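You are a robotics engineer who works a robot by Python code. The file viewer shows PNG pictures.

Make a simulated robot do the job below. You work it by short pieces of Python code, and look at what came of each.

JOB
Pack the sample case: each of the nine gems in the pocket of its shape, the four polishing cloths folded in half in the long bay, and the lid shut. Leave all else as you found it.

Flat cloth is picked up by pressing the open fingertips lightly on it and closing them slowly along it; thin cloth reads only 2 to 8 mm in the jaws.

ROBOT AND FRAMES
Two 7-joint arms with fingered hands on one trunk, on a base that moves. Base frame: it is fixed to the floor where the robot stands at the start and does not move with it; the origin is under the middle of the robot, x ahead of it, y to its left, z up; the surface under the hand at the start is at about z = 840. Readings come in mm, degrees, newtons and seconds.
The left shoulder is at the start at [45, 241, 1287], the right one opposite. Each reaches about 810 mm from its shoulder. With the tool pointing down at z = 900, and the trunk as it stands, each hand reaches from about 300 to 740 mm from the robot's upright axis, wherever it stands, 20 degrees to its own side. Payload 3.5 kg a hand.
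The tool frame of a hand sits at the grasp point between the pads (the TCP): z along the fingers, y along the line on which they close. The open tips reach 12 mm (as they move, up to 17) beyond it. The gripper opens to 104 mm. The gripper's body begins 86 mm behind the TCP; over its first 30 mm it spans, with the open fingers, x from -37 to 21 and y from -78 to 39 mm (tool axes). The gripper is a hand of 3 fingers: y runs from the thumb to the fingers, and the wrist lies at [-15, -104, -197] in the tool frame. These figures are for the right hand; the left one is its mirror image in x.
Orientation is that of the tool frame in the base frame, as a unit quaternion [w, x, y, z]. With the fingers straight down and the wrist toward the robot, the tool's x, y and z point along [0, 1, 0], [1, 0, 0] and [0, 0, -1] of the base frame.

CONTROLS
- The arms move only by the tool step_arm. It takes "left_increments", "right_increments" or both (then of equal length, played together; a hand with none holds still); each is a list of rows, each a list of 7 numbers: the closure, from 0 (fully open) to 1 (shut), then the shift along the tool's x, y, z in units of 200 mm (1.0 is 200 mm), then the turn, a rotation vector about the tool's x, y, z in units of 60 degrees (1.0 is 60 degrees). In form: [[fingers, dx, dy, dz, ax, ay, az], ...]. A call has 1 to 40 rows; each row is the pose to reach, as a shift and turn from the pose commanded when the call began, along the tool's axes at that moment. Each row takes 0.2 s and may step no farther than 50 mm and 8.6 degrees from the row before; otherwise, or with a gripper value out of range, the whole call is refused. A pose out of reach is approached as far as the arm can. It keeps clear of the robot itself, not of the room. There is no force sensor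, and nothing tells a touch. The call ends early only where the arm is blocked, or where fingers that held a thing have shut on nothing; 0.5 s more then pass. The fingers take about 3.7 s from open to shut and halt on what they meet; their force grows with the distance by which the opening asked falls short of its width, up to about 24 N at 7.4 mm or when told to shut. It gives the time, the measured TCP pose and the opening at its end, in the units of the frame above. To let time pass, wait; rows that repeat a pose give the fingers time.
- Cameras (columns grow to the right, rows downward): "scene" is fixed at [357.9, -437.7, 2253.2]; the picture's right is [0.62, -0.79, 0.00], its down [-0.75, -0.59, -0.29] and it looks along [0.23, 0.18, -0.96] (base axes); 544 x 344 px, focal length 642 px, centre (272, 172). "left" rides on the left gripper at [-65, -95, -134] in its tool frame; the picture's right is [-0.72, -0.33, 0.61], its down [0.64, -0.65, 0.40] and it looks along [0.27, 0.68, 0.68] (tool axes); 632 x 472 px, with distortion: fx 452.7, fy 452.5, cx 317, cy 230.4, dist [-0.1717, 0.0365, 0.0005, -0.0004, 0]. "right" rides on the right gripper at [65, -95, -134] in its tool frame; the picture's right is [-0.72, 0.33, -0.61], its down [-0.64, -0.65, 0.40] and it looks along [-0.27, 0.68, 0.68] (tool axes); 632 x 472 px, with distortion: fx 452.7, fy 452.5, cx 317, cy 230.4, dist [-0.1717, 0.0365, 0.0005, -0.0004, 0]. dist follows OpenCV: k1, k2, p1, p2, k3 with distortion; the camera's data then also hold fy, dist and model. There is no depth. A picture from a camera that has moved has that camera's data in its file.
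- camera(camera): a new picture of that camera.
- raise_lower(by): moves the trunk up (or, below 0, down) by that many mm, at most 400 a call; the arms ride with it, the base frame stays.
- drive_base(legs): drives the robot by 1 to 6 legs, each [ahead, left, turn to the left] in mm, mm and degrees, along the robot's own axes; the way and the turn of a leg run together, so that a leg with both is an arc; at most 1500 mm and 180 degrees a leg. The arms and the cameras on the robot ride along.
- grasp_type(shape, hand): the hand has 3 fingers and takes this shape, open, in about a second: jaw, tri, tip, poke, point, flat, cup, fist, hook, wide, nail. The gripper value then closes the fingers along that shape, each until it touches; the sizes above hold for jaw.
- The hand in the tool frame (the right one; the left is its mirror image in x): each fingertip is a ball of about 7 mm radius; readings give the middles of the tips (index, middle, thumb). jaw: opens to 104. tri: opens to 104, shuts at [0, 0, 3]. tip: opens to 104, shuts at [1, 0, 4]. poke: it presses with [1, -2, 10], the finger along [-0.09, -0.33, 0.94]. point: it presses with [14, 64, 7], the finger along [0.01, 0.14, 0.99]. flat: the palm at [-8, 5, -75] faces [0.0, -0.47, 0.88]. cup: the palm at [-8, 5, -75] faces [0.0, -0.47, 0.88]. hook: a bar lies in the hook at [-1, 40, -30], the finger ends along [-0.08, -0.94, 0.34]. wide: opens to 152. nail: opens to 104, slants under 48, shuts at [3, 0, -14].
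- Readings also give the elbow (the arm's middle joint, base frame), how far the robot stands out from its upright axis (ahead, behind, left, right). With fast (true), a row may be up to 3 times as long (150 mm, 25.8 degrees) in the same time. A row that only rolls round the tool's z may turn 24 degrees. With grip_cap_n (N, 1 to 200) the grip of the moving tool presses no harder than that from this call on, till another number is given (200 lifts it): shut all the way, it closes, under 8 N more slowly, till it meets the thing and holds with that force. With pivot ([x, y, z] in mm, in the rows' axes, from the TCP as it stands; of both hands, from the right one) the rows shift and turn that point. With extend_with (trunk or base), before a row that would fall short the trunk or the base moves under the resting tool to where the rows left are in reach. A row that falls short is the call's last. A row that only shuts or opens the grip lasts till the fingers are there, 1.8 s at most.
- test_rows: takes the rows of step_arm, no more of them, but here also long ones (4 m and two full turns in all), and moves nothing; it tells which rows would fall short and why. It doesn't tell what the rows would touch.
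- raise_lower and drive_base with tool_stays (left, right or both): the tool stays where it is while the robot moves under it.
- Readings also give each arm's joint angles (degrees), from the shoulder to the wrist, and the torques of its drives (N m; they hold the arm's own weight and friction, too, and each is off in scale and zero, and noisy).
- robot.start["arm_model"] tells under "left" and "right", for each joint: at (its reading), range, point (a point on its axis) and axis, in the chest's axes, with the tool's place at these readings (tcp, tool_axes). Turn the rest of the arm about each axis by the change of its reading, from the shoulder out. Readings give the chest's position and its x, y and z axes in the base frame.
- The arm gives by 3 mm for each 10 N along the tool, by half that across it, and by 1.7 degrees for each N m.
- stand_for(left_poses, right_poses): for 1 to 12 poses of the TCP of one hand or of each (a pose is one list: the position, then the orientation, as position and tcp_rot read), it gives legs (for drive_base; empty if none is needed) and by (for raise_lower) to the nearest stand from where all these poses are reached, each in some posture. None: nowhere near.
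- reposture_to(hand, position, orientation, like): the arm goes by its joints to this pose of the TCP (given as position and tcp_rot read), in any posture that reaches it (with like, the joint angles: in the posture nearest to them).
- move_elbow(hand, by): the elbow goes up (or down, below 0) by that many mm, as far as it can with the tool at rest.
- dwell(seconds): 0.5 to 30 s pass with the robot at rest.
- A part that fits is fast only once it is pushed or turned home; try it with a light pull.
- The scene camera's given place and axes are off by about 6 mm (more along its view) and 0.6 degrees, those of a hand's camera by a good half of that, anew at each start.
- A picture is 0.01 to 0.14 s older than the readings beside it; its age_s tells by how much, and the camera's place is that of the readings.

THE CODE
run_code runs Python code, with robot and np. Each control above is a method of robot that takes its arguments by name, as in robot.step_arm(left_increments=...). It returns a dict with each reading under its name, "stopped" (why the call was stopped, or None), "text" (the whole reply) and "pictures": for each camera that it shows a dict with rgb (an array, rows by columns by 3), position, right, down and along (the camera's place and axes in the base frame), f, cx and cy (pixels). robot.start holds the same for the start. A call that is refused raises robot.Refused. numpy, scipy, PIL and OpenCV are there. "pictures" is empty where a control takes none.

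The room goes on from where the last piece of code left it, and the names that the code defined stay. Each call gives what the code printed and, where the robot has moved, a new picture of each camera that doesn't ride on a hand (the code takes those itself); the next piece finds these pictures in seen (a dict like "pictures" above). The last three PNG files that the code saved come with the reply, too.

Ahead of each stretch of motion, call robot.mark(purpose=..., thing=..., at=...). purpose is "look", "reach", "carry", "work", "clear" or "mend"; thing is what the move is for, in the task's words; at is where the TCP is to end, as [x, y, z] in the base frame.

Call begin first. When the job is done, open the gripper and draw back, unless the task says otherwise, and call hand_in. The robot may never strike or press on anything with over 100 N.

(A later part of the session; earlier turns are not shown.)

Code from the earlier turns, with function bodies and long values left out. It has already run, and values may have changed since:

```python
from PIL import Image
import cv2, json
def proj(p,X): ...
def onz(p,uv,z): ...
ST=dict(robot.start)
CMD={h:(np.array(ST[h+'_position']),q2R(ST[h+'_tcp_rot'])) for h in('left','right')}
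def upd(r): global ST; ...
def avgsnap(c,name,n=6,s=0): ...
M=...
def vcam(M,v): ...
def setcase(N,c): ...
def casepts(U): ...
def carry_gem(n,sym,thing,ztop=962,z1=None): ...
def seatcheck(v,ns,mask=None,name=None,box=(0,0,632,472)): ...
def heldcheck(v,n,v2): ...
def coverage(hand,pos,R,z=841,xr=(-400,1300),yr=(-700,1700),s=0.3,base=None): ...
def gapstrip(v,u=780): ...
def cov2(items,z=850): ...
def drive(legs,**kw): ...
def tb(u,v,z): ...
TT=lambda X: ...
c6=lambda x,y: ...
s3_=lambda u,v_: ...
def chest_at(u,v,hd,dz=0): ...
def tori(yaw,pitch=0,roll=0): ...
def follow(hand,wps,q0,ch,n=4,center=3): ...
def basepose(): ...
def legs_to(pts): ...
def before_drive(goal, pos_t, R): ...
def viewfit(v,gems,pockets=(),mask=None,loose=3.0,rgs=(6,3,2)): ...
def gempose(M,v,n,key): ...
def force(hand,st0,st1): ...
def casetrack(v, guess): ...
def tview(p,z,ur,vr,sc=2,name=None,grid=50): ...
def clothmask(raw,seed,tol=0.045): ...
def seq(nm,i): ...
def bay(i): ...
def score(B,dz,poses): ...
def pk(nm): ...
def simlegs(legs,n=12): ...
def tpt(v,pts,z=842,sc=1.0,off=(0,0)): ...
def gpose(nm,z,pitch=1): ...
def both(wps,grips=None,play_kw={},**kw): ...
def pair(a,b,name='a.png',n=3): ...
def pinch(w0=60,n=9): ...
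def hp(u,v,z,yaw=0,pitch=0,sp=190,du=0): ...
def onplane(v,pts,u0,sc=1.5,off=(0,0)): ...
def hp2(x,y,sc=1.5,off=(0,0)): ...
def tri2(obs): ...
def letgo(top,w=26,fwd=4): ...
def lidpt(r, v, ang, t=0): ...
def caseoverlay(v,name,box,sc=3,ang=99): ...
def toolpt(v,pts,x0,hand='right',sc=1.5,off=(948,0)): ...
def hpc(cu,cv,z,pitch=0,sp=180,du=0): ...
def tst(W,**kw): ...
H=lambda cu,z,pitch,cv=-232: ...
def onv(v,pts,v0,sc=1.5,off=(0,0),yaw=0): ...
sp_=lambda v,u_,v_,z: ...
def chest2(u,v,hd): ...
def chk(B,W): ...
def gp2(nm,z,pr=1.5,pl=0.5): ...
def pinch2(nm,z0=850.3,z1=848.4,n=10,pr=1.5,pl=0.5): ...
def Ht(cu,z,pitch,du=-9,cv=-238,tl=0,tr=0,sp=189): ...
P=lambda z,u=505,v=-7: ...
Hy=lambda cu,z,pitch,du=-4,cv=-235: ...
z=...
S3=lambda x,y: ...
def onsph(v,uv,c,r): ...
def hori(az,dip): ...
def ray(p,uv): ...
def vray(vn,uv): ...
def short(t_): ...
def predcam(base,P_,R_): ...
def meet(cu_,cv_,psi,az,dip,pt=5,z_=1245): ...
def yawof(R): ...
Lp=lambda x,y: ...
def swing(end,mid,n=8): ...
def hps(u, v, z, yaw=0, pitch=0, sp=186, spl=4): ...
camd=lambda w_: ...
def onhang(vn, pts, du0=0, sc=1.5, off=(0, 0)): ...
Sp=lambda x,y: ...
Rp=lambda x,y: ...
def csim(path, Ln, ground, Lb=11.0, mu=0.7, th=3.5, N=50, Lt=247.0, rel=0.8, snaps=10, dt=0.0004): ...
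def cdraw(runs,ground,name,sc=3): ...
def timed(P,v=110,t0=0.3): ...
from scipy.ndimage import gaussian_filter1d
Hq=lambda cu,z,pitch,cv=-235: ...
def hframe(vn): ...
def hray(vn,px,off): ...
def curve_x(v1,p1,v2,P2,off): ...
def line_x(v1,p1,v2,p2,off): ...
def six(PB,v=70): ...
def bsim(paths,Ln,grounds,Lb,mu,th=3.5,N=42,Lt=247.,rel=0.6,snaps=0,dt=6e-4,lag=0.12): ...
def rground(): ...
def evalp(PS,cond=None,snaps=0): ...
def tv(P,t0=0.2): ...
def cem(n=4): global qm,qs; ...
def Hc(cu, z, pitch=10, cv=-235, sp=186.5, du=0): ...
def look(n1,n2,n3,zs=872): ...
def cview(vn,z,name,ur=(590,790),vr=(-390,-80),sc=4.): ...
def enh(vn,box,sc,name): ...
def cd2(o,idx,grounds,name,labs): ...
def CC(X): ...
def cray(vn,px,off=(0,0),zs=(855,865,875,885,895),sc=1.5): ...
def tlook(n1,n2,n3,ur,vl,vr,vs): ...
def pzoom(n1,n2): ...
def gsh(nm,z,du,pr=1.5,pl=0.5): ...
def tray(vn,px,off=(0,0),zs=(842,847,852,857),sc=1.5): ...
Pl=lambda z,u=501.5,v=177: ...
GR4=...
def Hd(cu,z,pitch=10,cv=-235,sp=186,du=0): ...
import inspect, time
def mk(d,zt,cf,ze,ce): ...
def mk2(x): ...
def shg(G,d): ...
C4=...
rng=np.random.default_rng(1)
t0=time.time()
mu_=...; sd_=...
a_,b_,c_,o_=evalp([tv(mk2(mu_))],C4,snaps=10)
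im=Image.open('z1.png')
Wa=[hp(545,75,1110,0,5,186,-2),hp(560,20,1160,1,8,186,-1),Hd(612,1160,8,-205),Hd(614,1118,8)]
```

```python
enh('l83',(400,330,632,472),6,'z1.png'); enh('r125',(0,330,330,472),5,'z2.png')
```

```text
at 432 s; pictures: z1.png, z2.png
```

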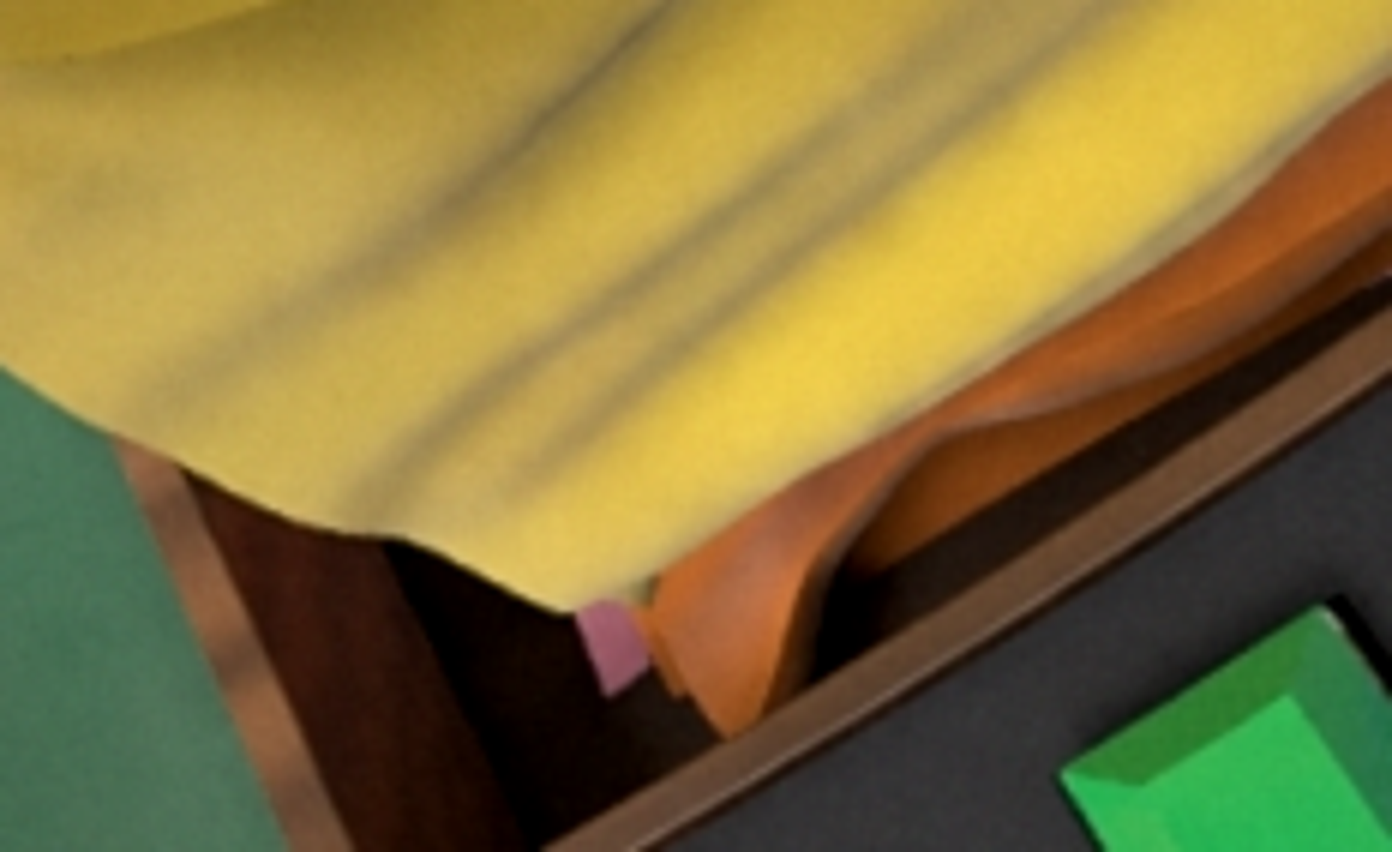

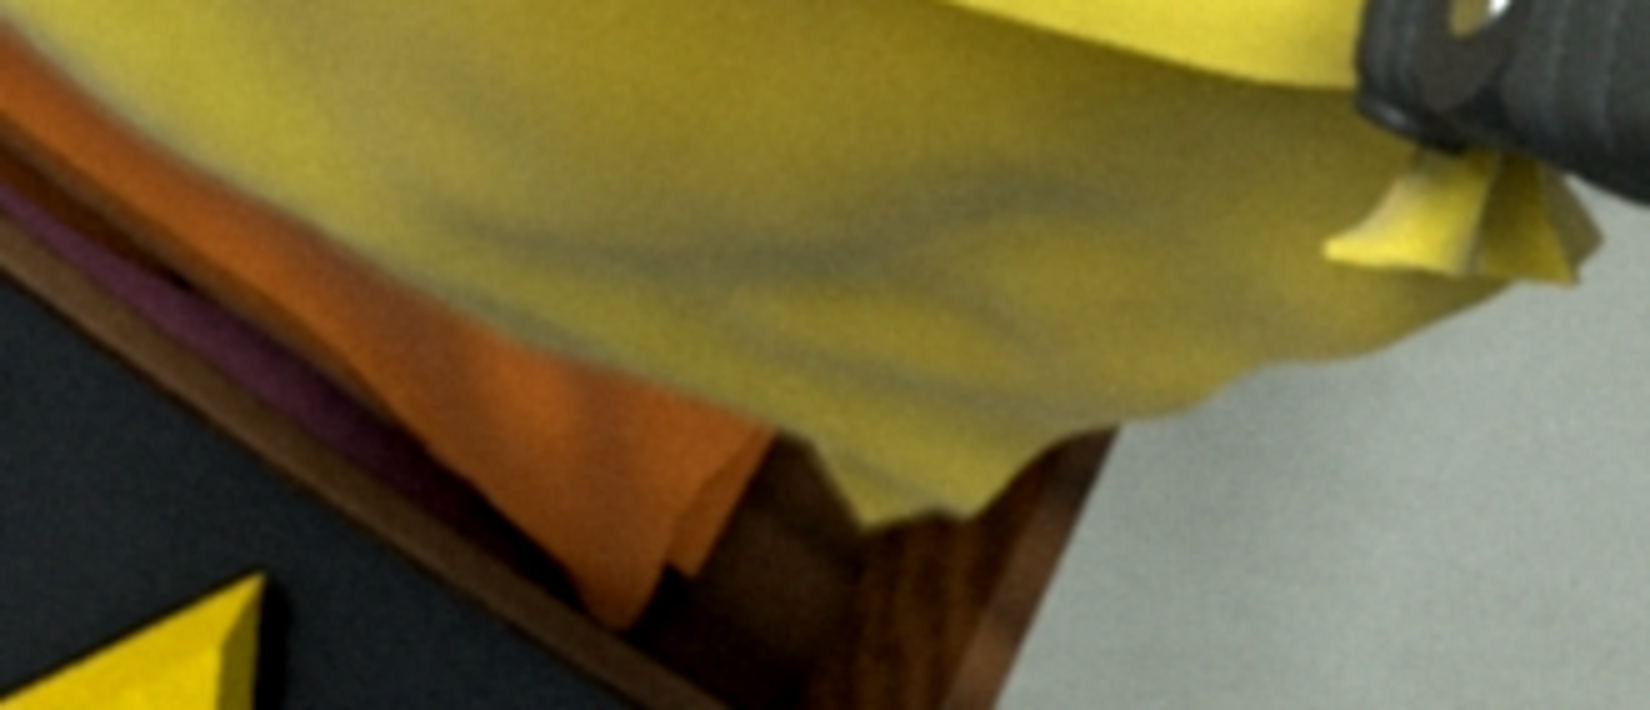

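```python
zs=(890,900,910,925,940)
for px in [(748,648),(765,640),(850,592),(940,528)]: print('L',px,cray('l83',px,zs=zs))
for px in [(1210,650),(1240,648),(1182,625),(1080,590),(1000,553),(955,515)]: print('R',px,cray('r125',px,off=(948,0),zs=zs))
ps=vcam(M,'s83')
for cv_,cu_ in [(-115,638),(-150,645),(-200,654),(-250,657),(-285,656),(-366,645),(-366,637)]:
    uv=proj(ps,casepts([[cu_,cv_,872]])); print('S',[CC(onz(ps,uv,float(z)))[0].round().astype(int).tolist() for z in (900,925,950,1000)])
```

```text
L (748, 648) [[632, -122, 890], [628, -124, 900], [624, -126, 910], [619, -130, 925], [613, -134, 940]]
L (765, 640) [[630, -131, 890], [627, -133, 900], [623, -136, 910], [618, -139, 925], [612, -142, 940]]
L (850, 592) [[627, -180, 890], [623, -180, 900], [620, -181, 910], [614, -182, 925], [609, -183, 940]]
L (940, 528) [[626, -232, 890], [623, -231, 900], [619, -230, 910], [614, -229, 925], [609, -228, 940]]
R (1210, 650) [[645, -373, 890], [641, -369, 900], [637, -366, 910], [631, -361, 925], [625, -357, 940]]
R (1240, 648) [[655, -387, 890], [651, -384, 900], [647, -380, 910], [640, -375, 925], [634, -369, 940]]
R (1182, 625) [[648, -353, 890], [644, -350, 900], [640, -348, 910], [634, -344, 925], [628, -340, 940]]
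R (1080, 590) [[634, -299, 890], [630, -298, 900], [626, -297, 910], [621, -295, 925], [615, -293, 940]]
R (1000, 553) [[626, -257, 890], [622, -258, 900], [619, -258, 910], [614, -258, 925], [609, -258, 940]]
R (955, 515) [[628, -230, 890], [624, -231, 900], [621, -232, 910], [615, -233, 925], [610, -234, 940]]
S [[635, -120, 900], [633, -124, 925], [631, -128, 950], [626, -136, 1000]]
S [[642, -154, 900], [640, -158, 925], [637, -161, 950], [632, -168, 1000]]
S [[651, -203, 900], [648, -206, 925], [646, -208, 950], [641, -214, 1000]]
S [[654, -252, 900], [651, -254, 925], [649, -255, 950], [643, -259, 1000]]
S [[653, -286, 900], [650, -287, 925], [648, -288, 950], [642, -291, 1000]]
S [[642, -366, 900], [640, -365, 925], [637, -365, 950], [632, -364, 1000]]
S [[634, -366, 900], [632, -365, 925], [630, -365, 950], [625, -364, 1000]]
at 432 s; pictures: none, as the robot has not moved
```

```python
a0_=cview('s83',900,None,ur=(590,700))
upd(robot.dwell(seconds=4))
look('r126','l84','s84')
a1_=cview('s84',900,None,ur=(590,700)); Image.fromarray(np.vstack([a0_,a1_])).save('z1.png')
for pt in (8,-10,-25,-35):
    print(pt,tst([Hd(560,1140,pt/2),Hd(480,1135,pt),Hd(415,1125,pt),Hd(412,1075,pt)])[1][:420].replace('\n',' | '))
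print(TT(casepts([[415,-235,1075]])))
```

```text
8 left hand would fall short: row 8, 9, 10 (row 8: the arm would meet the robot's body; short by 3.0 mm and 0.0 degrees; the last pose is in reach with the trunk moved by -50.0 mm; with extend_with the robot looks for a place from which the rows are in reach) | right hand would fall short: row 6, 7, 8, 9, 10 (row 6: joint 4 at its end (1 is at the shoulder); short by 30.0 mm and 0.0 degrees; the last pose is in reach wit
-10 right hand would fall short: row 8, 9, 10 (row 8: joint 4 at its end (1 is at the shoulder); short by 19.0 mm and 0.0 degrees; the last pose is in reach with the trunk moved by 50.0 mm; with extend_with the robot looks for a place from which the rows are in reach) | left fingertips at the last pose, as now bent (base frame): [[290.0, -222.0, 1070.0], [293.0, -207.0, 1070.0], [280.0, -215.0, 1072.0]] | right fingertips at
-25 every row is in reach | left fingertips at the last pose, as now bent (base frame): [[289.0, -222.0, 1069.0], [291.0, -207.0, 1069.0], [279.0, -215.0, 1074.0]] | right fingertips at the last pose, as now bent (base frame): [[265.0, -393.0, 1069.0], [258.0, -410.0, 1073.0], [255.0, -397.0, 1075.0]]
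-35 every row is in reach | left fingertips at the last pose, as now bent (base frame): [[288.0, -222.0, 1068.0], [290.0, -207.0, 1068.0], [279.0, -215.0, 1075.0]] | right fingertips at the last pose, as now bent (base frame): [[264.0, -392.0, 1068.0], [258.0, -410.0, 1073.0], [255.0, -397.0, 1075.0]]
[[ 333.12 -245.35 1075.  ]]
at 436 s; pictures: scene, a.png, z1.png
```

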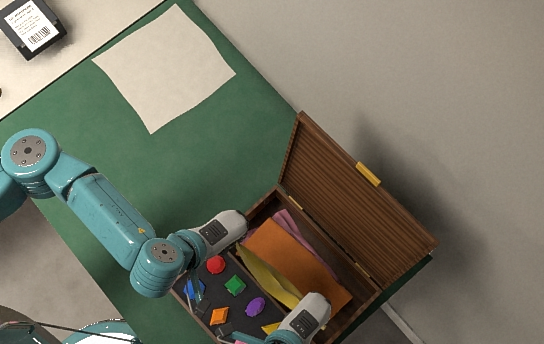

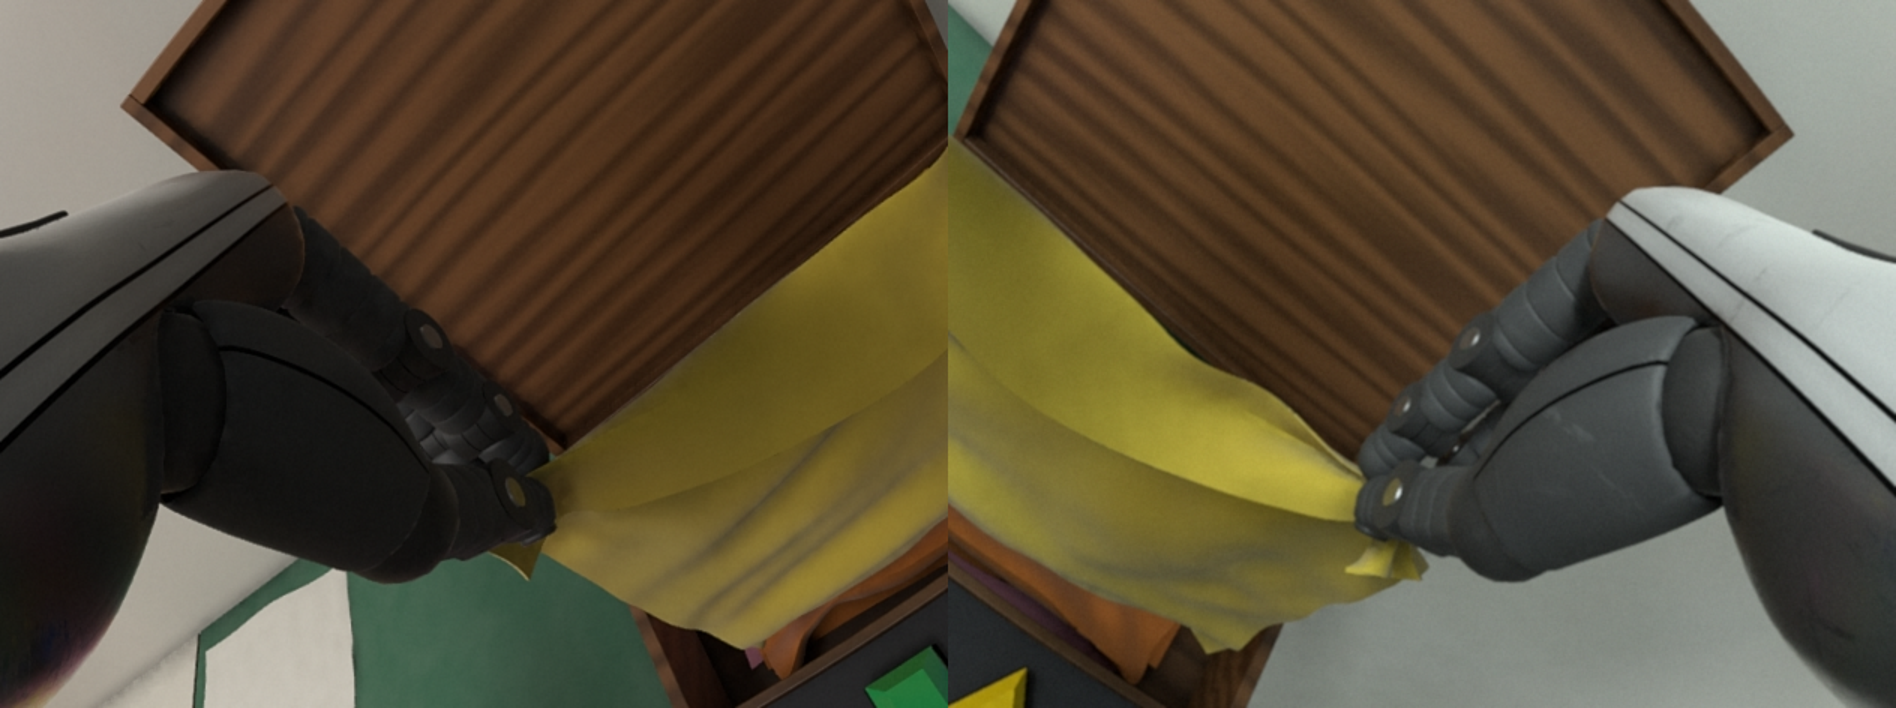

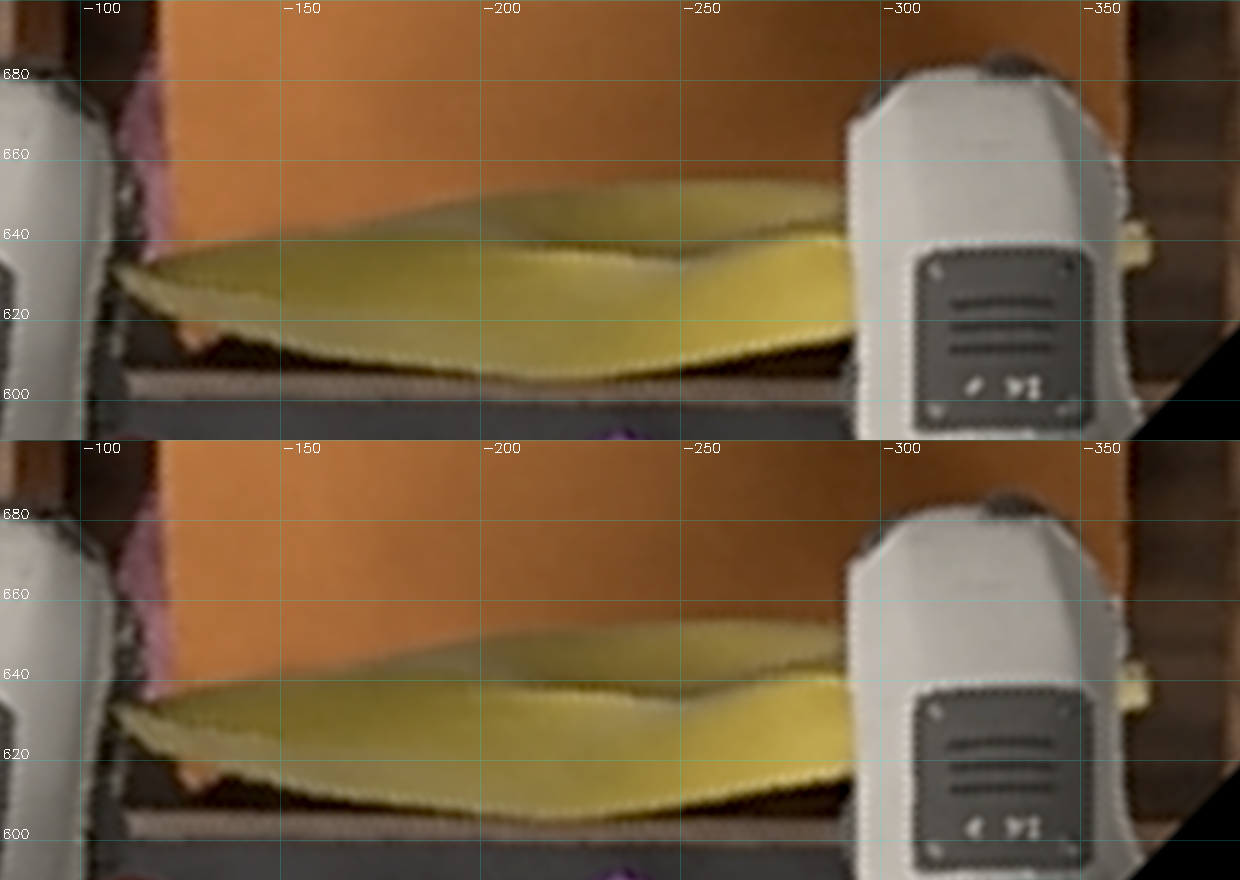

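```python
print(ST['time'] if 'time' in ST else '', TT(CMD['right'][0]), CC(CMD['right'][0]), CC(np.array(ST['right_position'])))
Wb=[Hd(606,1146,4),Hd(520,1148,-8)]
print(tst(Wb)[1][:60])
robot.mark(purpose='carry',thing='yellow polishing cloth',at=[float(x) for x in Wb[-1]['right'][0]])
r=both(Wb,play_kw=dict(quiet=True),v=26,v0=10,v1=8,acc=8,blend=20)
for hd in('right','left'): print(hd,ST[hd+'_gripper_width'],ST[hd+'_fingertips'])
look('r127','l85','s85')
a0_=cview('s84',1114,None,ur=(570,670)); a1_=cview('s85',1144,None,ur=(476,576)); Image.fromarray(np.vstack([a0_,a1_])).save('z1.png')
```

```text
436.2 [[ 541.53 -325.39 1118.56]] [[ 617.96 -328.   1118.56]] [[ 618.22 -327.47 1118.9 ]]
every row is in reach
left fingertips at the last pose, as n
right 0.0 [[7.1, 2.7, 3.8], [-11.0, -2.2, 1.4], [0.9, -8.6, 3.0]]
left 0.0 [[-6.8, 3.1, 4.2], [8.4, 1.7, 3.8], [-0.6, -10.3, 3.5]]
at 439 s; pictures: scene, a.png, z1.png
```

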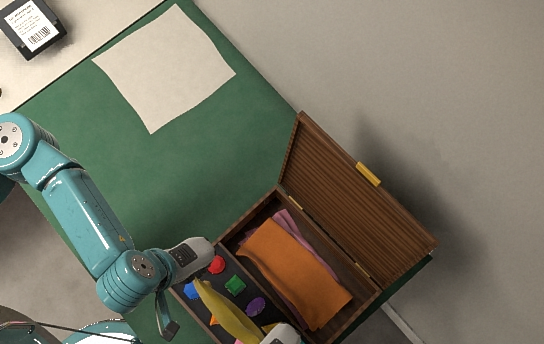

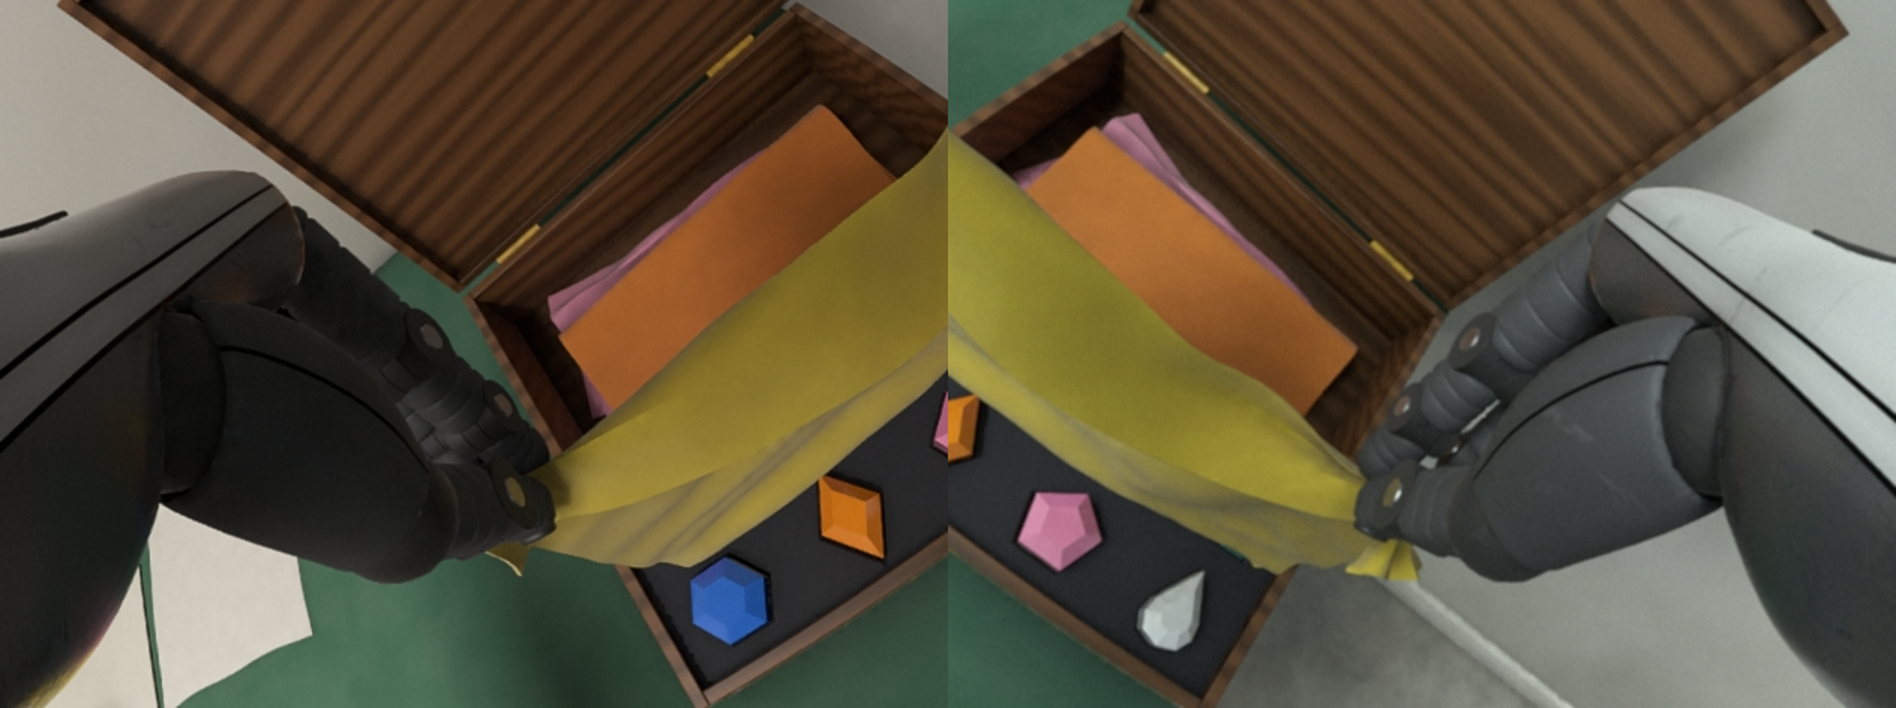

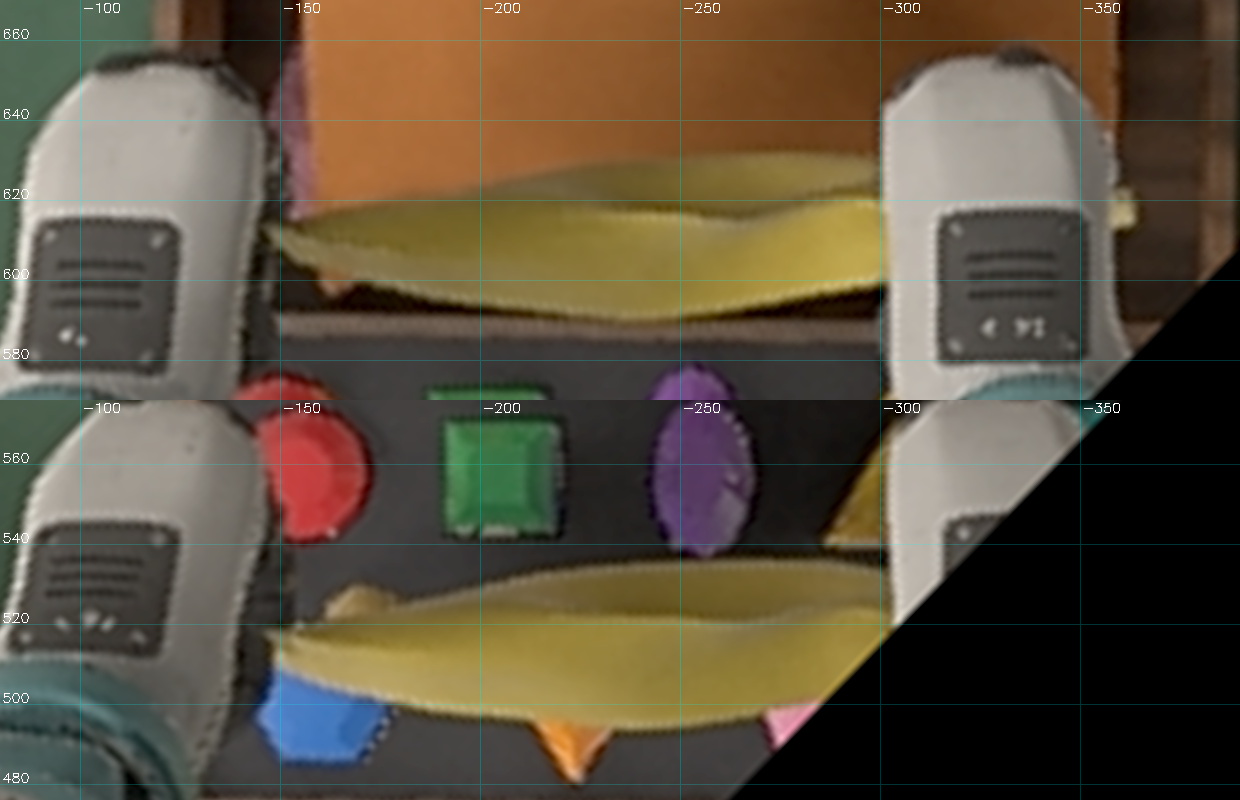

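```python
def relr(vn,px,cr,off=(0,0),dr=(180,195,210,220,230)):
    o=np.array(cray(vn,px,off=off,zs=[cr[1]-d for d in dr])); return [(int(a-cr[0]),int(b),int(cr[1]-c)) for a,b,c in o]
for px in [(748,648),(765,640),(850,592),(940,528)]: print('L83',px,relr('l83',px,(614,1118)))
for px in [(665,567),(690,564),(780,503),(860,442),(940,380)]: print('L85',px,relr('l85',px,(520,1148)))
for px in [(1210,650),(1182,625),(1080,590),(1000,553),(955,515)]: print('R125',px,relr('r125',px,(614,1118),(948,0)))
for px in [(1268,573),(1235,553),(1150,515),(1060,458),(955,380)]: print('R127',px,relr('r127',px,(520,1148),(948,0)))
enh('l85',(330,240,632,400),5,'z1.png'); enh('r127',(0,240,330,400),5,'z2.png')
```

```text
L83 (748, 648) [(0, -133, 180), (6, -130, 195), (11, -126, 210), (15, -124, 220), (19, -121, 230)]
L83 (765, 640) [(-1, -142, 180), (4, -138, 195), (10, -135, 210), (14, -133, 220), (17, -131, 230)]
L83 (850, 592) [(-4, -183, 180), (1, -182, 195), (6, -181, 210), (10, -180, 220), (13, -179, 230)]
L83 (940, 528) [(-5, -228, 180), (1, -229, 195), (6, -230, 210), (9, -231, 220), (13, -232, 230)]
L85 (665, 567) [(1, -118, 180), (4, -114, 195), (7, -110, 210), (10, -108, 220), (12, -105, 230)]
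L85 (690, 564) [(-5, -130, 180), (-2, -126, 195), (1, -123, 210), (3, -120, 220), (5, -118, 230)]
L85 (780, 503) [(-7, -181, 180), (-3, -179, 195), (0, -178, 210), (2, -178, 220), (4, -177, 230)]
L85 (860, 442) [(-6, -226, 180), (-3, -226, 195), (0, -227, 210), (2, -228, 220), (4, -229, 230)]
L85 (940, 380) [(-7, -270, 180), (-4, -273, 195), (-1, -276, 210), (1, -278, 220), (3, -280, 230)]
R125 (1210, 650) [(12, -357, 180), (18, -362, 195), (24, -367, 210), (28, -370, 220), (32, -373, 230)]
R125 (1182, 625) [(15, -340, 180), (21, -344, 195), (27, -348, 210), (31, -351, 220), (35, -353, 230)]
R125 (1080, 590) [(2, -294, 180), (8, -295, 195), (13, -297, 210), (17, -298, 220), (20, -299, 230)]
R125 (1000, 553) [(-5, -258, 180), (0, -258, 195), (6, -258, 210), (9, -258, 220), (13, -257, 230)]
R125 (955, 515) [(-3, -234, 180), (2, -233, 195), (7, -232, 210), (11, -231, 220), (14, -230, 230)]
R127 (1268, 573) [(8, -363, 180), (12, -368, 195), (15, -373, 210), (18, -376, 220), (20, -379, 230)]
R127 (1235, 553) [(7, -344, 180), (10, -348, 195), (14, -351, 210), (16, -354, 220), (19, -357, 230)]
R127 (1150, 515) [(-2, -300, 180), (1, -302, 195), (4, -304, 210), (7, -305, 220), (9, -306, 230)]
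R127 (1060, 458) [(-6, -252, 180), (-3, -252, 195), (1, -251, 210), (3, -251, 220), (5, -251, 230)]
R127 (955, 380) [(-7, -196, 180), (-4, -192, 195), (-1, -189, 210), (1, -187, 220), (3, -185, 230)]
at 439 s; pictures: z1.png, z2.png
```

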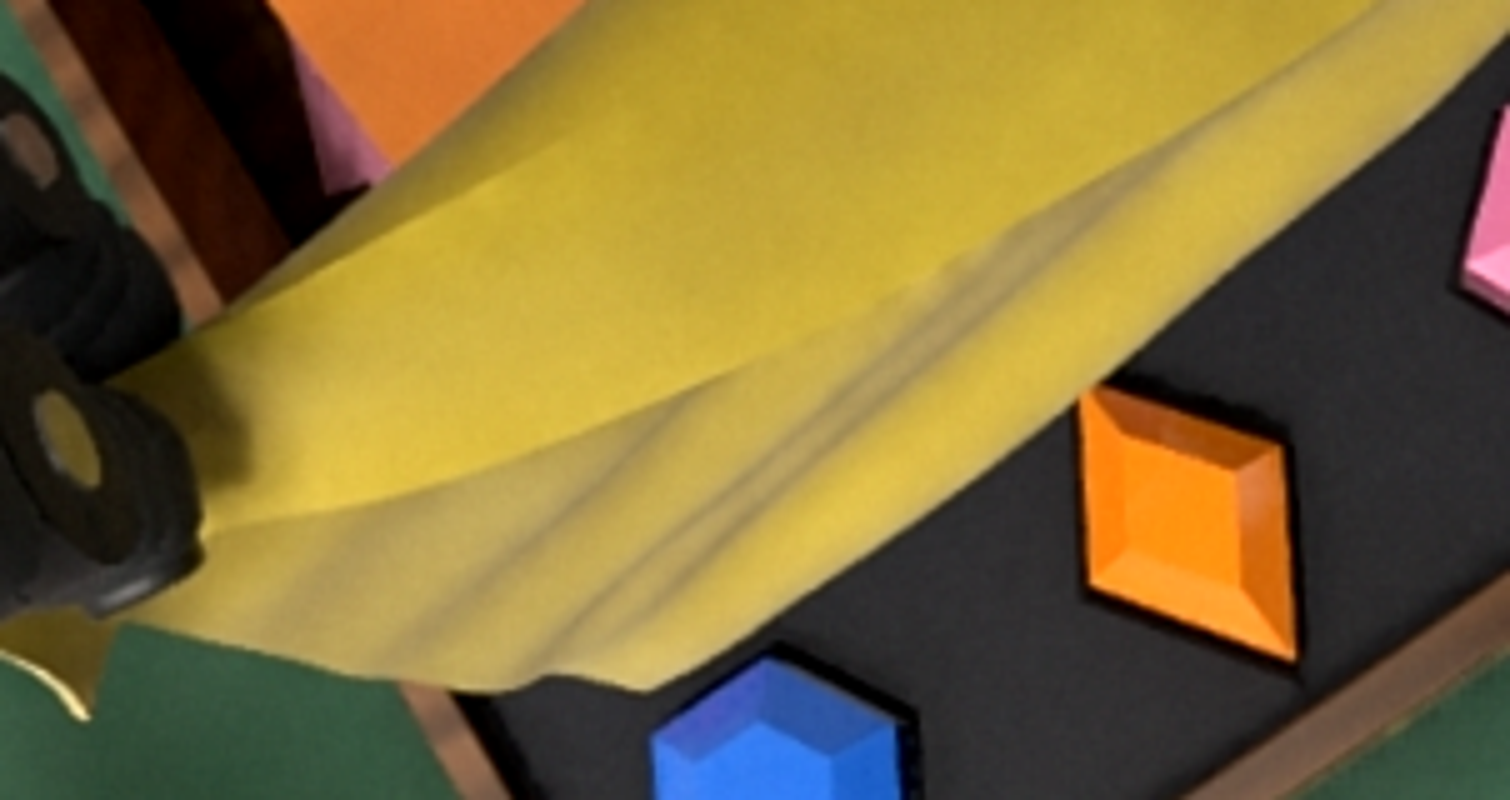

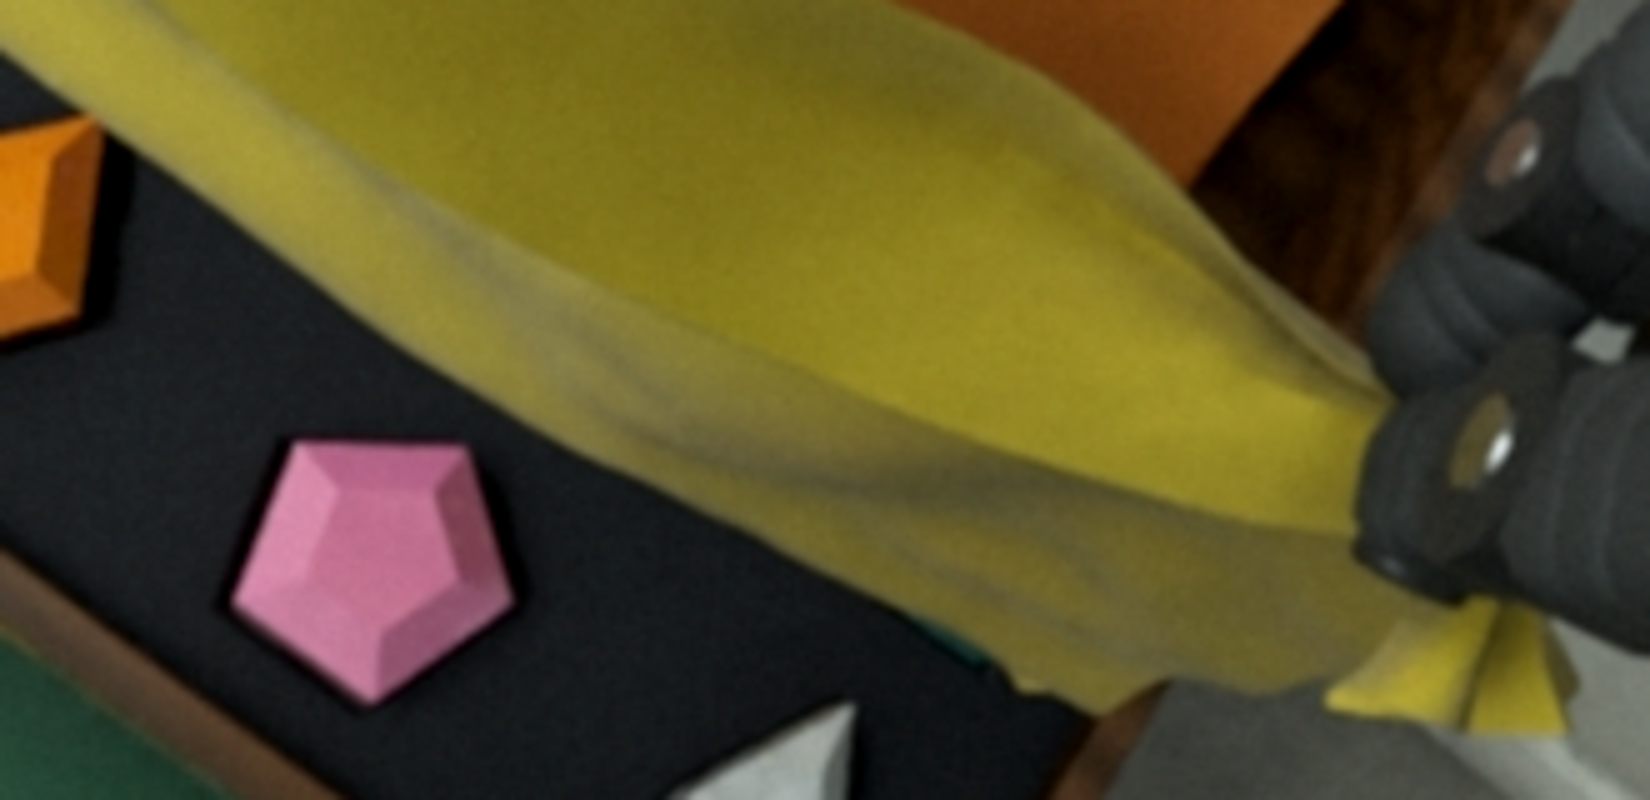

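```python
from scipy.ndimage import distance_transform_edt, gaussian_filter
def mksdf(G,gems=True):
    xs=np.arange(380,830,0.5); zs=np.arange(820,1200,0.5); top=np.full(len(xs),840.)
    top[(xs>=460)&(xs<468)]=912; top[(xs>=468)&(xs<598)]=905; top[(xs>=598)&(xs<604)]=907
    m=(xs>=604)&(xs<772); top[m]=np.interp(xs[m],G[:,0],G[:,1]); top[(xs>=772)]=912
    if gems:
        for c in (503,570): m=np.abs(xs-c)<17; top[m]=np.minimum(918,918-(np.abs(xs[m]-c)-10))
    occ=zs[None]<top[:,None]; D=(distance_transform_edt(~occ)-distance_transform_edt(occ))*0.5; D=gaussian_filter(D,1.5)
    gx,gz=np.gradient(D); n_=gx+1j*gz; n_/=np.abs(n_)+1e-9
    return D,n_,np.c_[xs,top]
def bsim2(paths,Ln,SD,gi,Lb,Mf,mu,hook,th=3.5,N=42,Lt=247.,rel=0.6,snaps=0,dt=6e-4,lag=0.12,Lp=17.,flapang=60,hook0=None):
    B=len(paths); l=Lt/(N-1); g=9810.; kb=(g*np.array(Lb,float)**3/l**2)[:,None]; kp=g*Lp**3/l**2; mf=(np.array(Mf,float)*g/l)[:,None]; ks=1.3e6; kc=2.5e5; ic=np.round(np.array(Ln)/l).astype(int); mu=np.array(mu,float)
    T_=np.array([p_[-1,0] for p_ in paths]); ns=int((T_.max()+rel)/dt); tt_=np.arange(ns)*dt
    PP=np.array([[gaussian_filter1d(np.interp(tt_[::10],p_[:,0],p_[:,j]),lag/(10*dt),mode='nearest') for j in(1,2,3)] for p_ in paths]); PP=np.array([[np.interp(tt_,tt_[::10],q) for q in p_] for p_ in PP])
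    z=np.zeros((B,N),complex)
    for b in range(B):
        c=PP[b,0,0]+1j*PP[b,1,0]; z[b,ic[b]]=c; z[b,ic[b]+1]=c+th/2+.3-5.6j; z[b,ic[b]-1]=c-th/2-.3-5.6j
        for i in range(ic[b]+2,N): z[b,i]=z[b,i-1]-1j*l*np.exp(1j*np.radians(hook[b])*np.clip(1-(N-1-i)*l/50,0,1))
        for i in range(ic[b]-2,-1,-1): z[b,i]=z[b,i+1]-1j*l*np.exp(-1j*np.radians(flapang if hook0 is None else hook0[b]*np.clip(1-i*l/50,0,1)))
    v=np.zeros_like(z); u=np.diff(z,axis=1); a0=np.angle(u[:,1:]*u[:,:-1].conj()); a0=a0*(1+kb/kp)
    DD=np.array([q[0] for q in SD]); NN=np.array([q[1] for q in SD]); gi=np.array(gi)[:,None]
    I0,J0=np.meshgrid(np.arange(N),np.arange(N-1),indexing='ij'); ok=(I0-J0>2)|(J0-I0>1); I0=I0[ok];J0=J0[ok]
    hold=ic[:,None]+np.array([-1,0,1]); loc=np.array([-th/2-.3-5.6j,0,th/2+.3-5.6j]); out=[]; ts=set((np.linspace(0,T_.max(),snaps)/dt).astype(int).tolist()) if snaps else ()
    for k in range(ns):
        if k%16==0:
            b_,m_=np.nonzero(np.abs(z[:,I0]-((z[:,1:]+z[:,:-1])/2)[:,J0])<th+l/2+3.5); I=b_*N+I0[m_]; J=b_*N+J0[m_]; muc=mu[b_]
        e=np.diff(z,axis=1); le=np.abs(e); u=e/le; dv=np.diff(v,axis=1)*u.conj()
        a=np.angle(u[:,1:]*u[:,:-1].conj()); mp=np.clip(kp*(a-a0),-mf,mf); a0=a-mp/kp; Mo=kb*a+mp+1500*np.diff(dv.imag/le,axis=1); tq=np.zeros((B,N-1)); tq[:,:-1]+=Mo; tq[:,1:]-=Mo
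        f=u*(ks*(le-l)+130*dv.real-1j*tq/le); F=-4*v-1j*g; F[:,:-1]+=f; F[:,1:]-=f
        zf=z.ravel(); vf=v.ravel(); ee=zf[J+1]-zf[J]; d=zf[I]-zf[J]; w=np.clip((d/ee).real,0,1); d=d-ee*w; dn=np.abs(d)+1e-9; c=np.nonzero(dn<th)[0]
        if len(c):
            Ic,Jc,w=I[c],J[c],w[c]; n_=d[c]/dn[c]; vr=(vf[Ic]-vf[Jc]*(1-w)-vf[Jc+1]*w)*n_.conj(); fn=np.maximum(0,0.4*kc*(th-dn[c])-70*vr.real)
            f=n_*(fn-1j*np.clip(vr.imag*0.15/dt,-muc[c]*fn,muc[c]*fn)); ix=np.r_[Ic,Jc,Jc+1]; f=np.r_[f,-f*(1-w),-f*w]
            F+=(np.bincount(ix,f.real,B*N)+1j*np.bincount(ix,f.imag,B*N)).reshape(B,N)
        xi=np.clip(np.round((z.real-380)*2),0,899).astype(int); zi=np.clip(np.round((z.imag-820)*2),0,759).astype(int); n_=NN[gi,xi,zi]
        pen=th/2+1.2-DD[gi,xi,zi]-((z-(380+xi/2+1j*(820+zi/2)))*n_.conj()).real
        fn=np.where(pen>0,np.maximum(0,0.4*kc*pen-150*(v*n_.conj()).real),0); F+=n_*fn; t_=1j*n_
        v+=F*dt; lim=mu[:,None]*fn*dt; v-=t_*np.clip((v*t_.conj()).real,-lim,lim)
        on=np.nonzero(k*dt<T_)[0]
        if len(on): v[on[:,None],hold[on]]=((PP[on,0,k]+1j*PP[on,1,k])[:,None]+loc*np.exp(1j*np.radians(PP[on,2,k]))[:,None]-z[on[:,None],hold[on]])/dt*0.5
        z+=v*dt
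        if k in ts: out.append(z.copy())
    out.append(z.copy()); return np.array(out)
def cd3(o,idx,SD,gi,name,labs,x0=400,x1=790,zt=1010,sc=2,nc=2):
    tiles=[]
    for j,i in enumerate(idx):
        im=np.full((int((zt-835)*sc),int((x1-x0)*sc),3),255,np.uint8); T2_=lambda X:np.c_[(X.real-x0)*sc,(zt-X.imag)*sc].round().astype(np.int32)
        G=SD[gi[i]][2]; cv2.polylines(im,[T2_(G[:,0]+1j*G[:,1])],False,(200,120,0),2)
        for q,f_ in enumerate(o[:-1]): cv2.polylines(im,[T2_(f_[i])],False,(int(200-180*q/len(o)),int(200-100*q/len(o)),255),1,cv2.LINE_AA)
        cv2.polylines(im,[T2_(o[-1][i])],False,(220,0,0),2,cv2.LINE_AA); cv2.putText(im,labs[j],(5,18),0,0.55,(0,0,0),1); tiles.append(im)
    while len(tiles)%nc: tiles.append(tiles[0]*0+255)
    Image.fromarray(np.vstack([np.hstack(tiles[i:i+nc]) for i in range(0,len(tiles),nc)])).save(name)
SD=[mksdf(GR4,True),mksdf(GR4,False)]
CD=[(28,0,9,150,0.6,50),(28,1,9,300,0.6,50),(28,0,9,450,0.6,55),(28,1,11,300,0.4,55)]
def ev2(PS,CD,snaps=0,SD_=None,**kw):
    c=list(zip(*[c for p_ in PS for c in CD])); o=bsim2([tv(p_) for p_ in PS for c_ in CD],c[0],SD_ or SD,c[1],c[2],c[3],c[4],c[5],snaps=snaps,**kw); z=o[-1].reshape(len(PS),len(CD),-1)
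    dm=np.abs(z-z[:,:,::-1]); return dm.max(2),dm[:,:,0],np.ptp(z.real,axis=2),o,c[1]
tail=[(705,1017,14,110),(752,970,18,110),(756,957,16,60),(712,957,4,110),(669,932,-10,110),(626,906,-18,90),(639,887,-18,60)]
PW=[(425,1140,-25,100),(425,1090,-25,100),(520,1092,-10,130),(620,1096,6,130),(655,1085,10,100),(662,1062,10,80)]+tail
PD=[(606,1140,0,100),(606,1072,8,80),(656,1067,10,90)]+tail
t0=time.time(); a_,b_,c_,o_,gi_=ev2([PW,PD],CD,snaps=22); print(time.time()-t0,a_.round(0),b_.round(0),c_.round(0))
cd3(o_,[0,4,1,5,2,6,3,7],SD,gi_,'z1.png',[str(CD[i//2]) for i in range(8)])
```

```text
2.52620530128479 [[26. 17. 26. 22.]
 [11. 15. 16. 15.]] [[20.  7. 16. 17.]
 [ 4.  4.  4.  5.]] [[117. 109. 115. 114.]
 [106. 102. 102. 105.]]
at 439 s; pictures: z1.png
```

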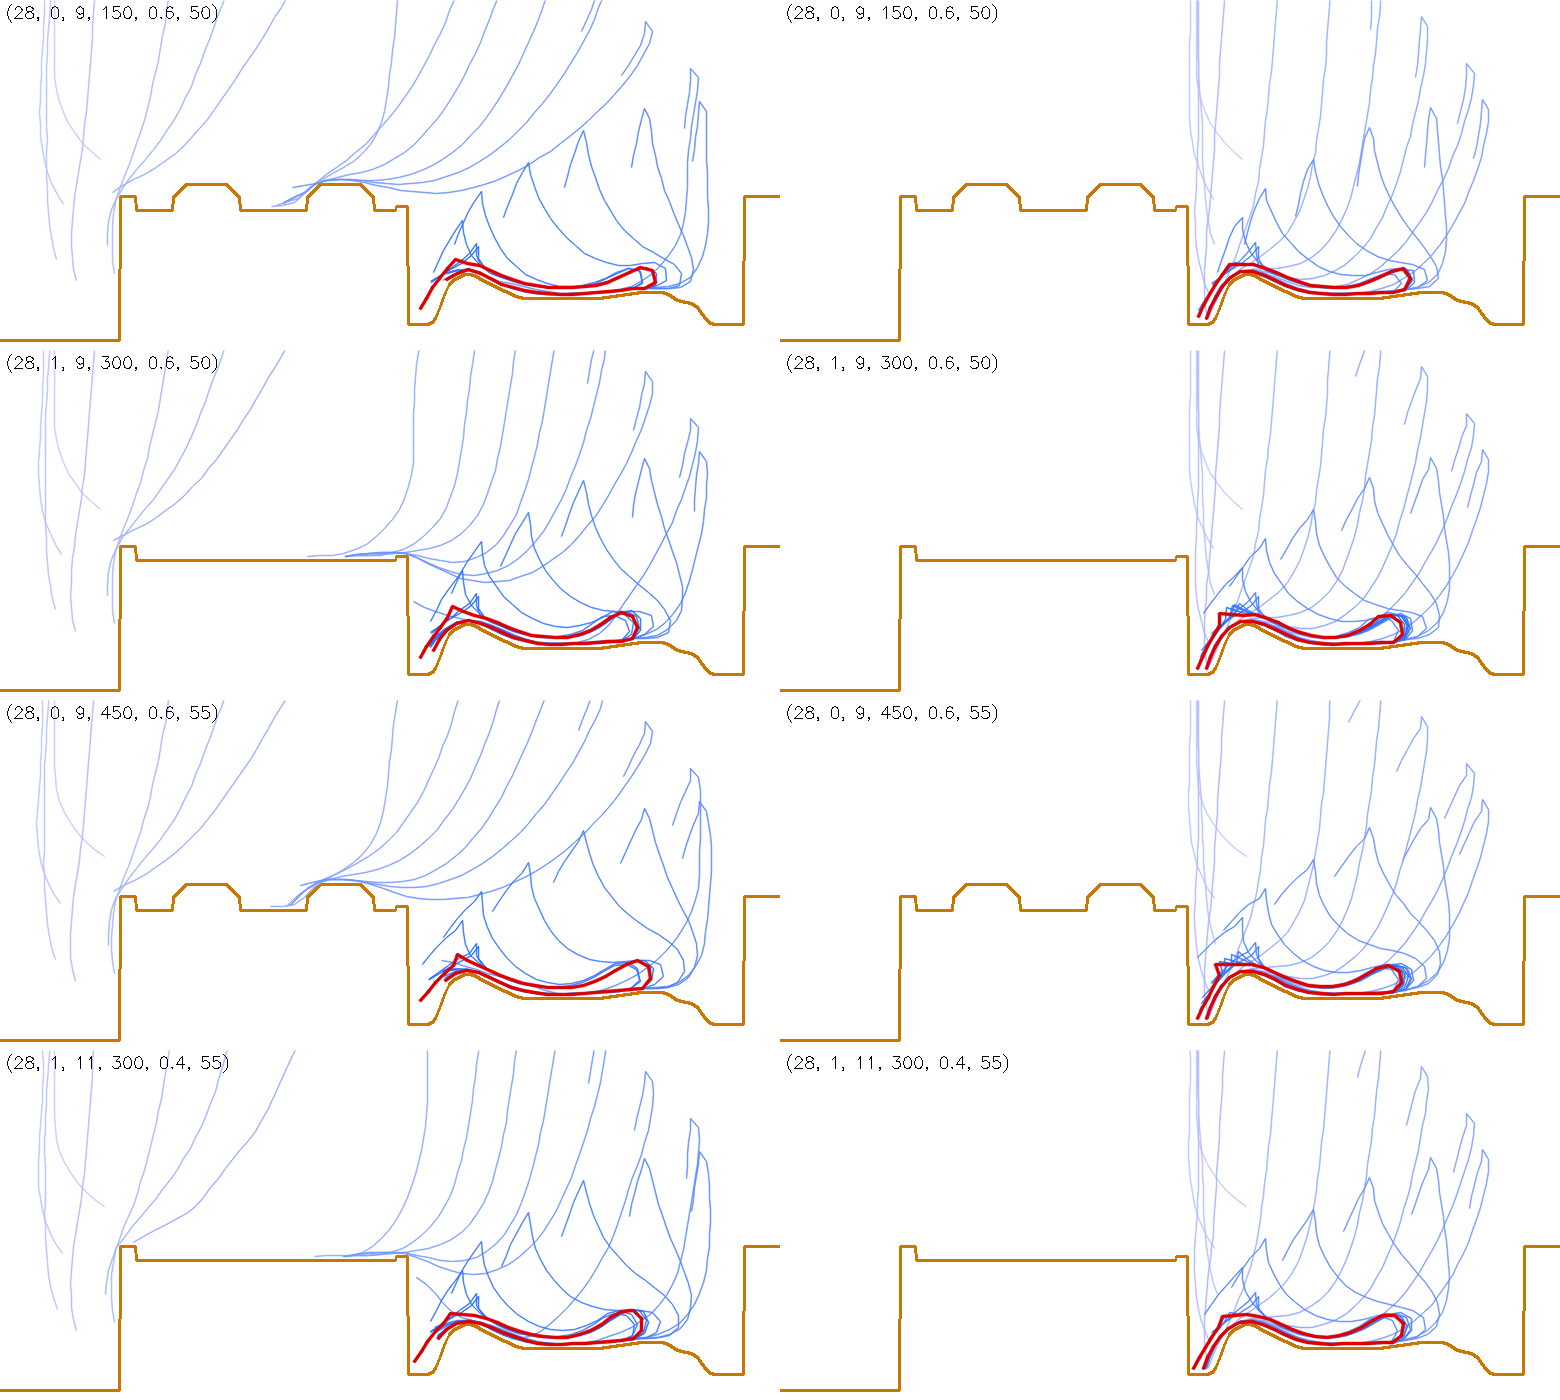

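```python
Wc=[Hd(426,1146,-25),Hd(420,1086,-25),Hd(520,1086,-10),Hd(600,1086,4),Hd(662,1078,10)]
print(tst(Wc)[1][:200])
robot.mark(purpose='work',thing='yellow polishing cloth (draw its hanging edge straight)',at=[float(x) for x in Wc[-1]['right'][0]])
r=both(Wc,play_kw=dict(quiet=True),v=22,v0=10,v1=8,acc=8,blend=16)
for hd in('right','left'): print(hd,ST[hd+'_gripper_width'],ST[hd+'_fingertips'])
pair('r128','l86',n=3); avgsnap('scene','s86',6); cview('s86',910,'z1.png',ur=(480,790),sc=3.6)
```

```text
every row is in reach
left fingertips at the last pose, as now bent (base frame): [[540.0, -258.0, 1076.0], [541.0, -243.0, 1076.0], [528.0, -250.0, 1074.0]]
right fingertips at the last pose, as now 
right 0.0 [[7.1, 2.7, 3.8], [-11.0, -2.2, 1.4], [1.1, -8.7, 2.5]]
left 0.0 [[-7.0, 1.8, 3.7], [8.4, 1.7, 3.8], [-0.6, -10.3, 3.5]]
at 445 s; pictures: scene, a.png, z1.png
```

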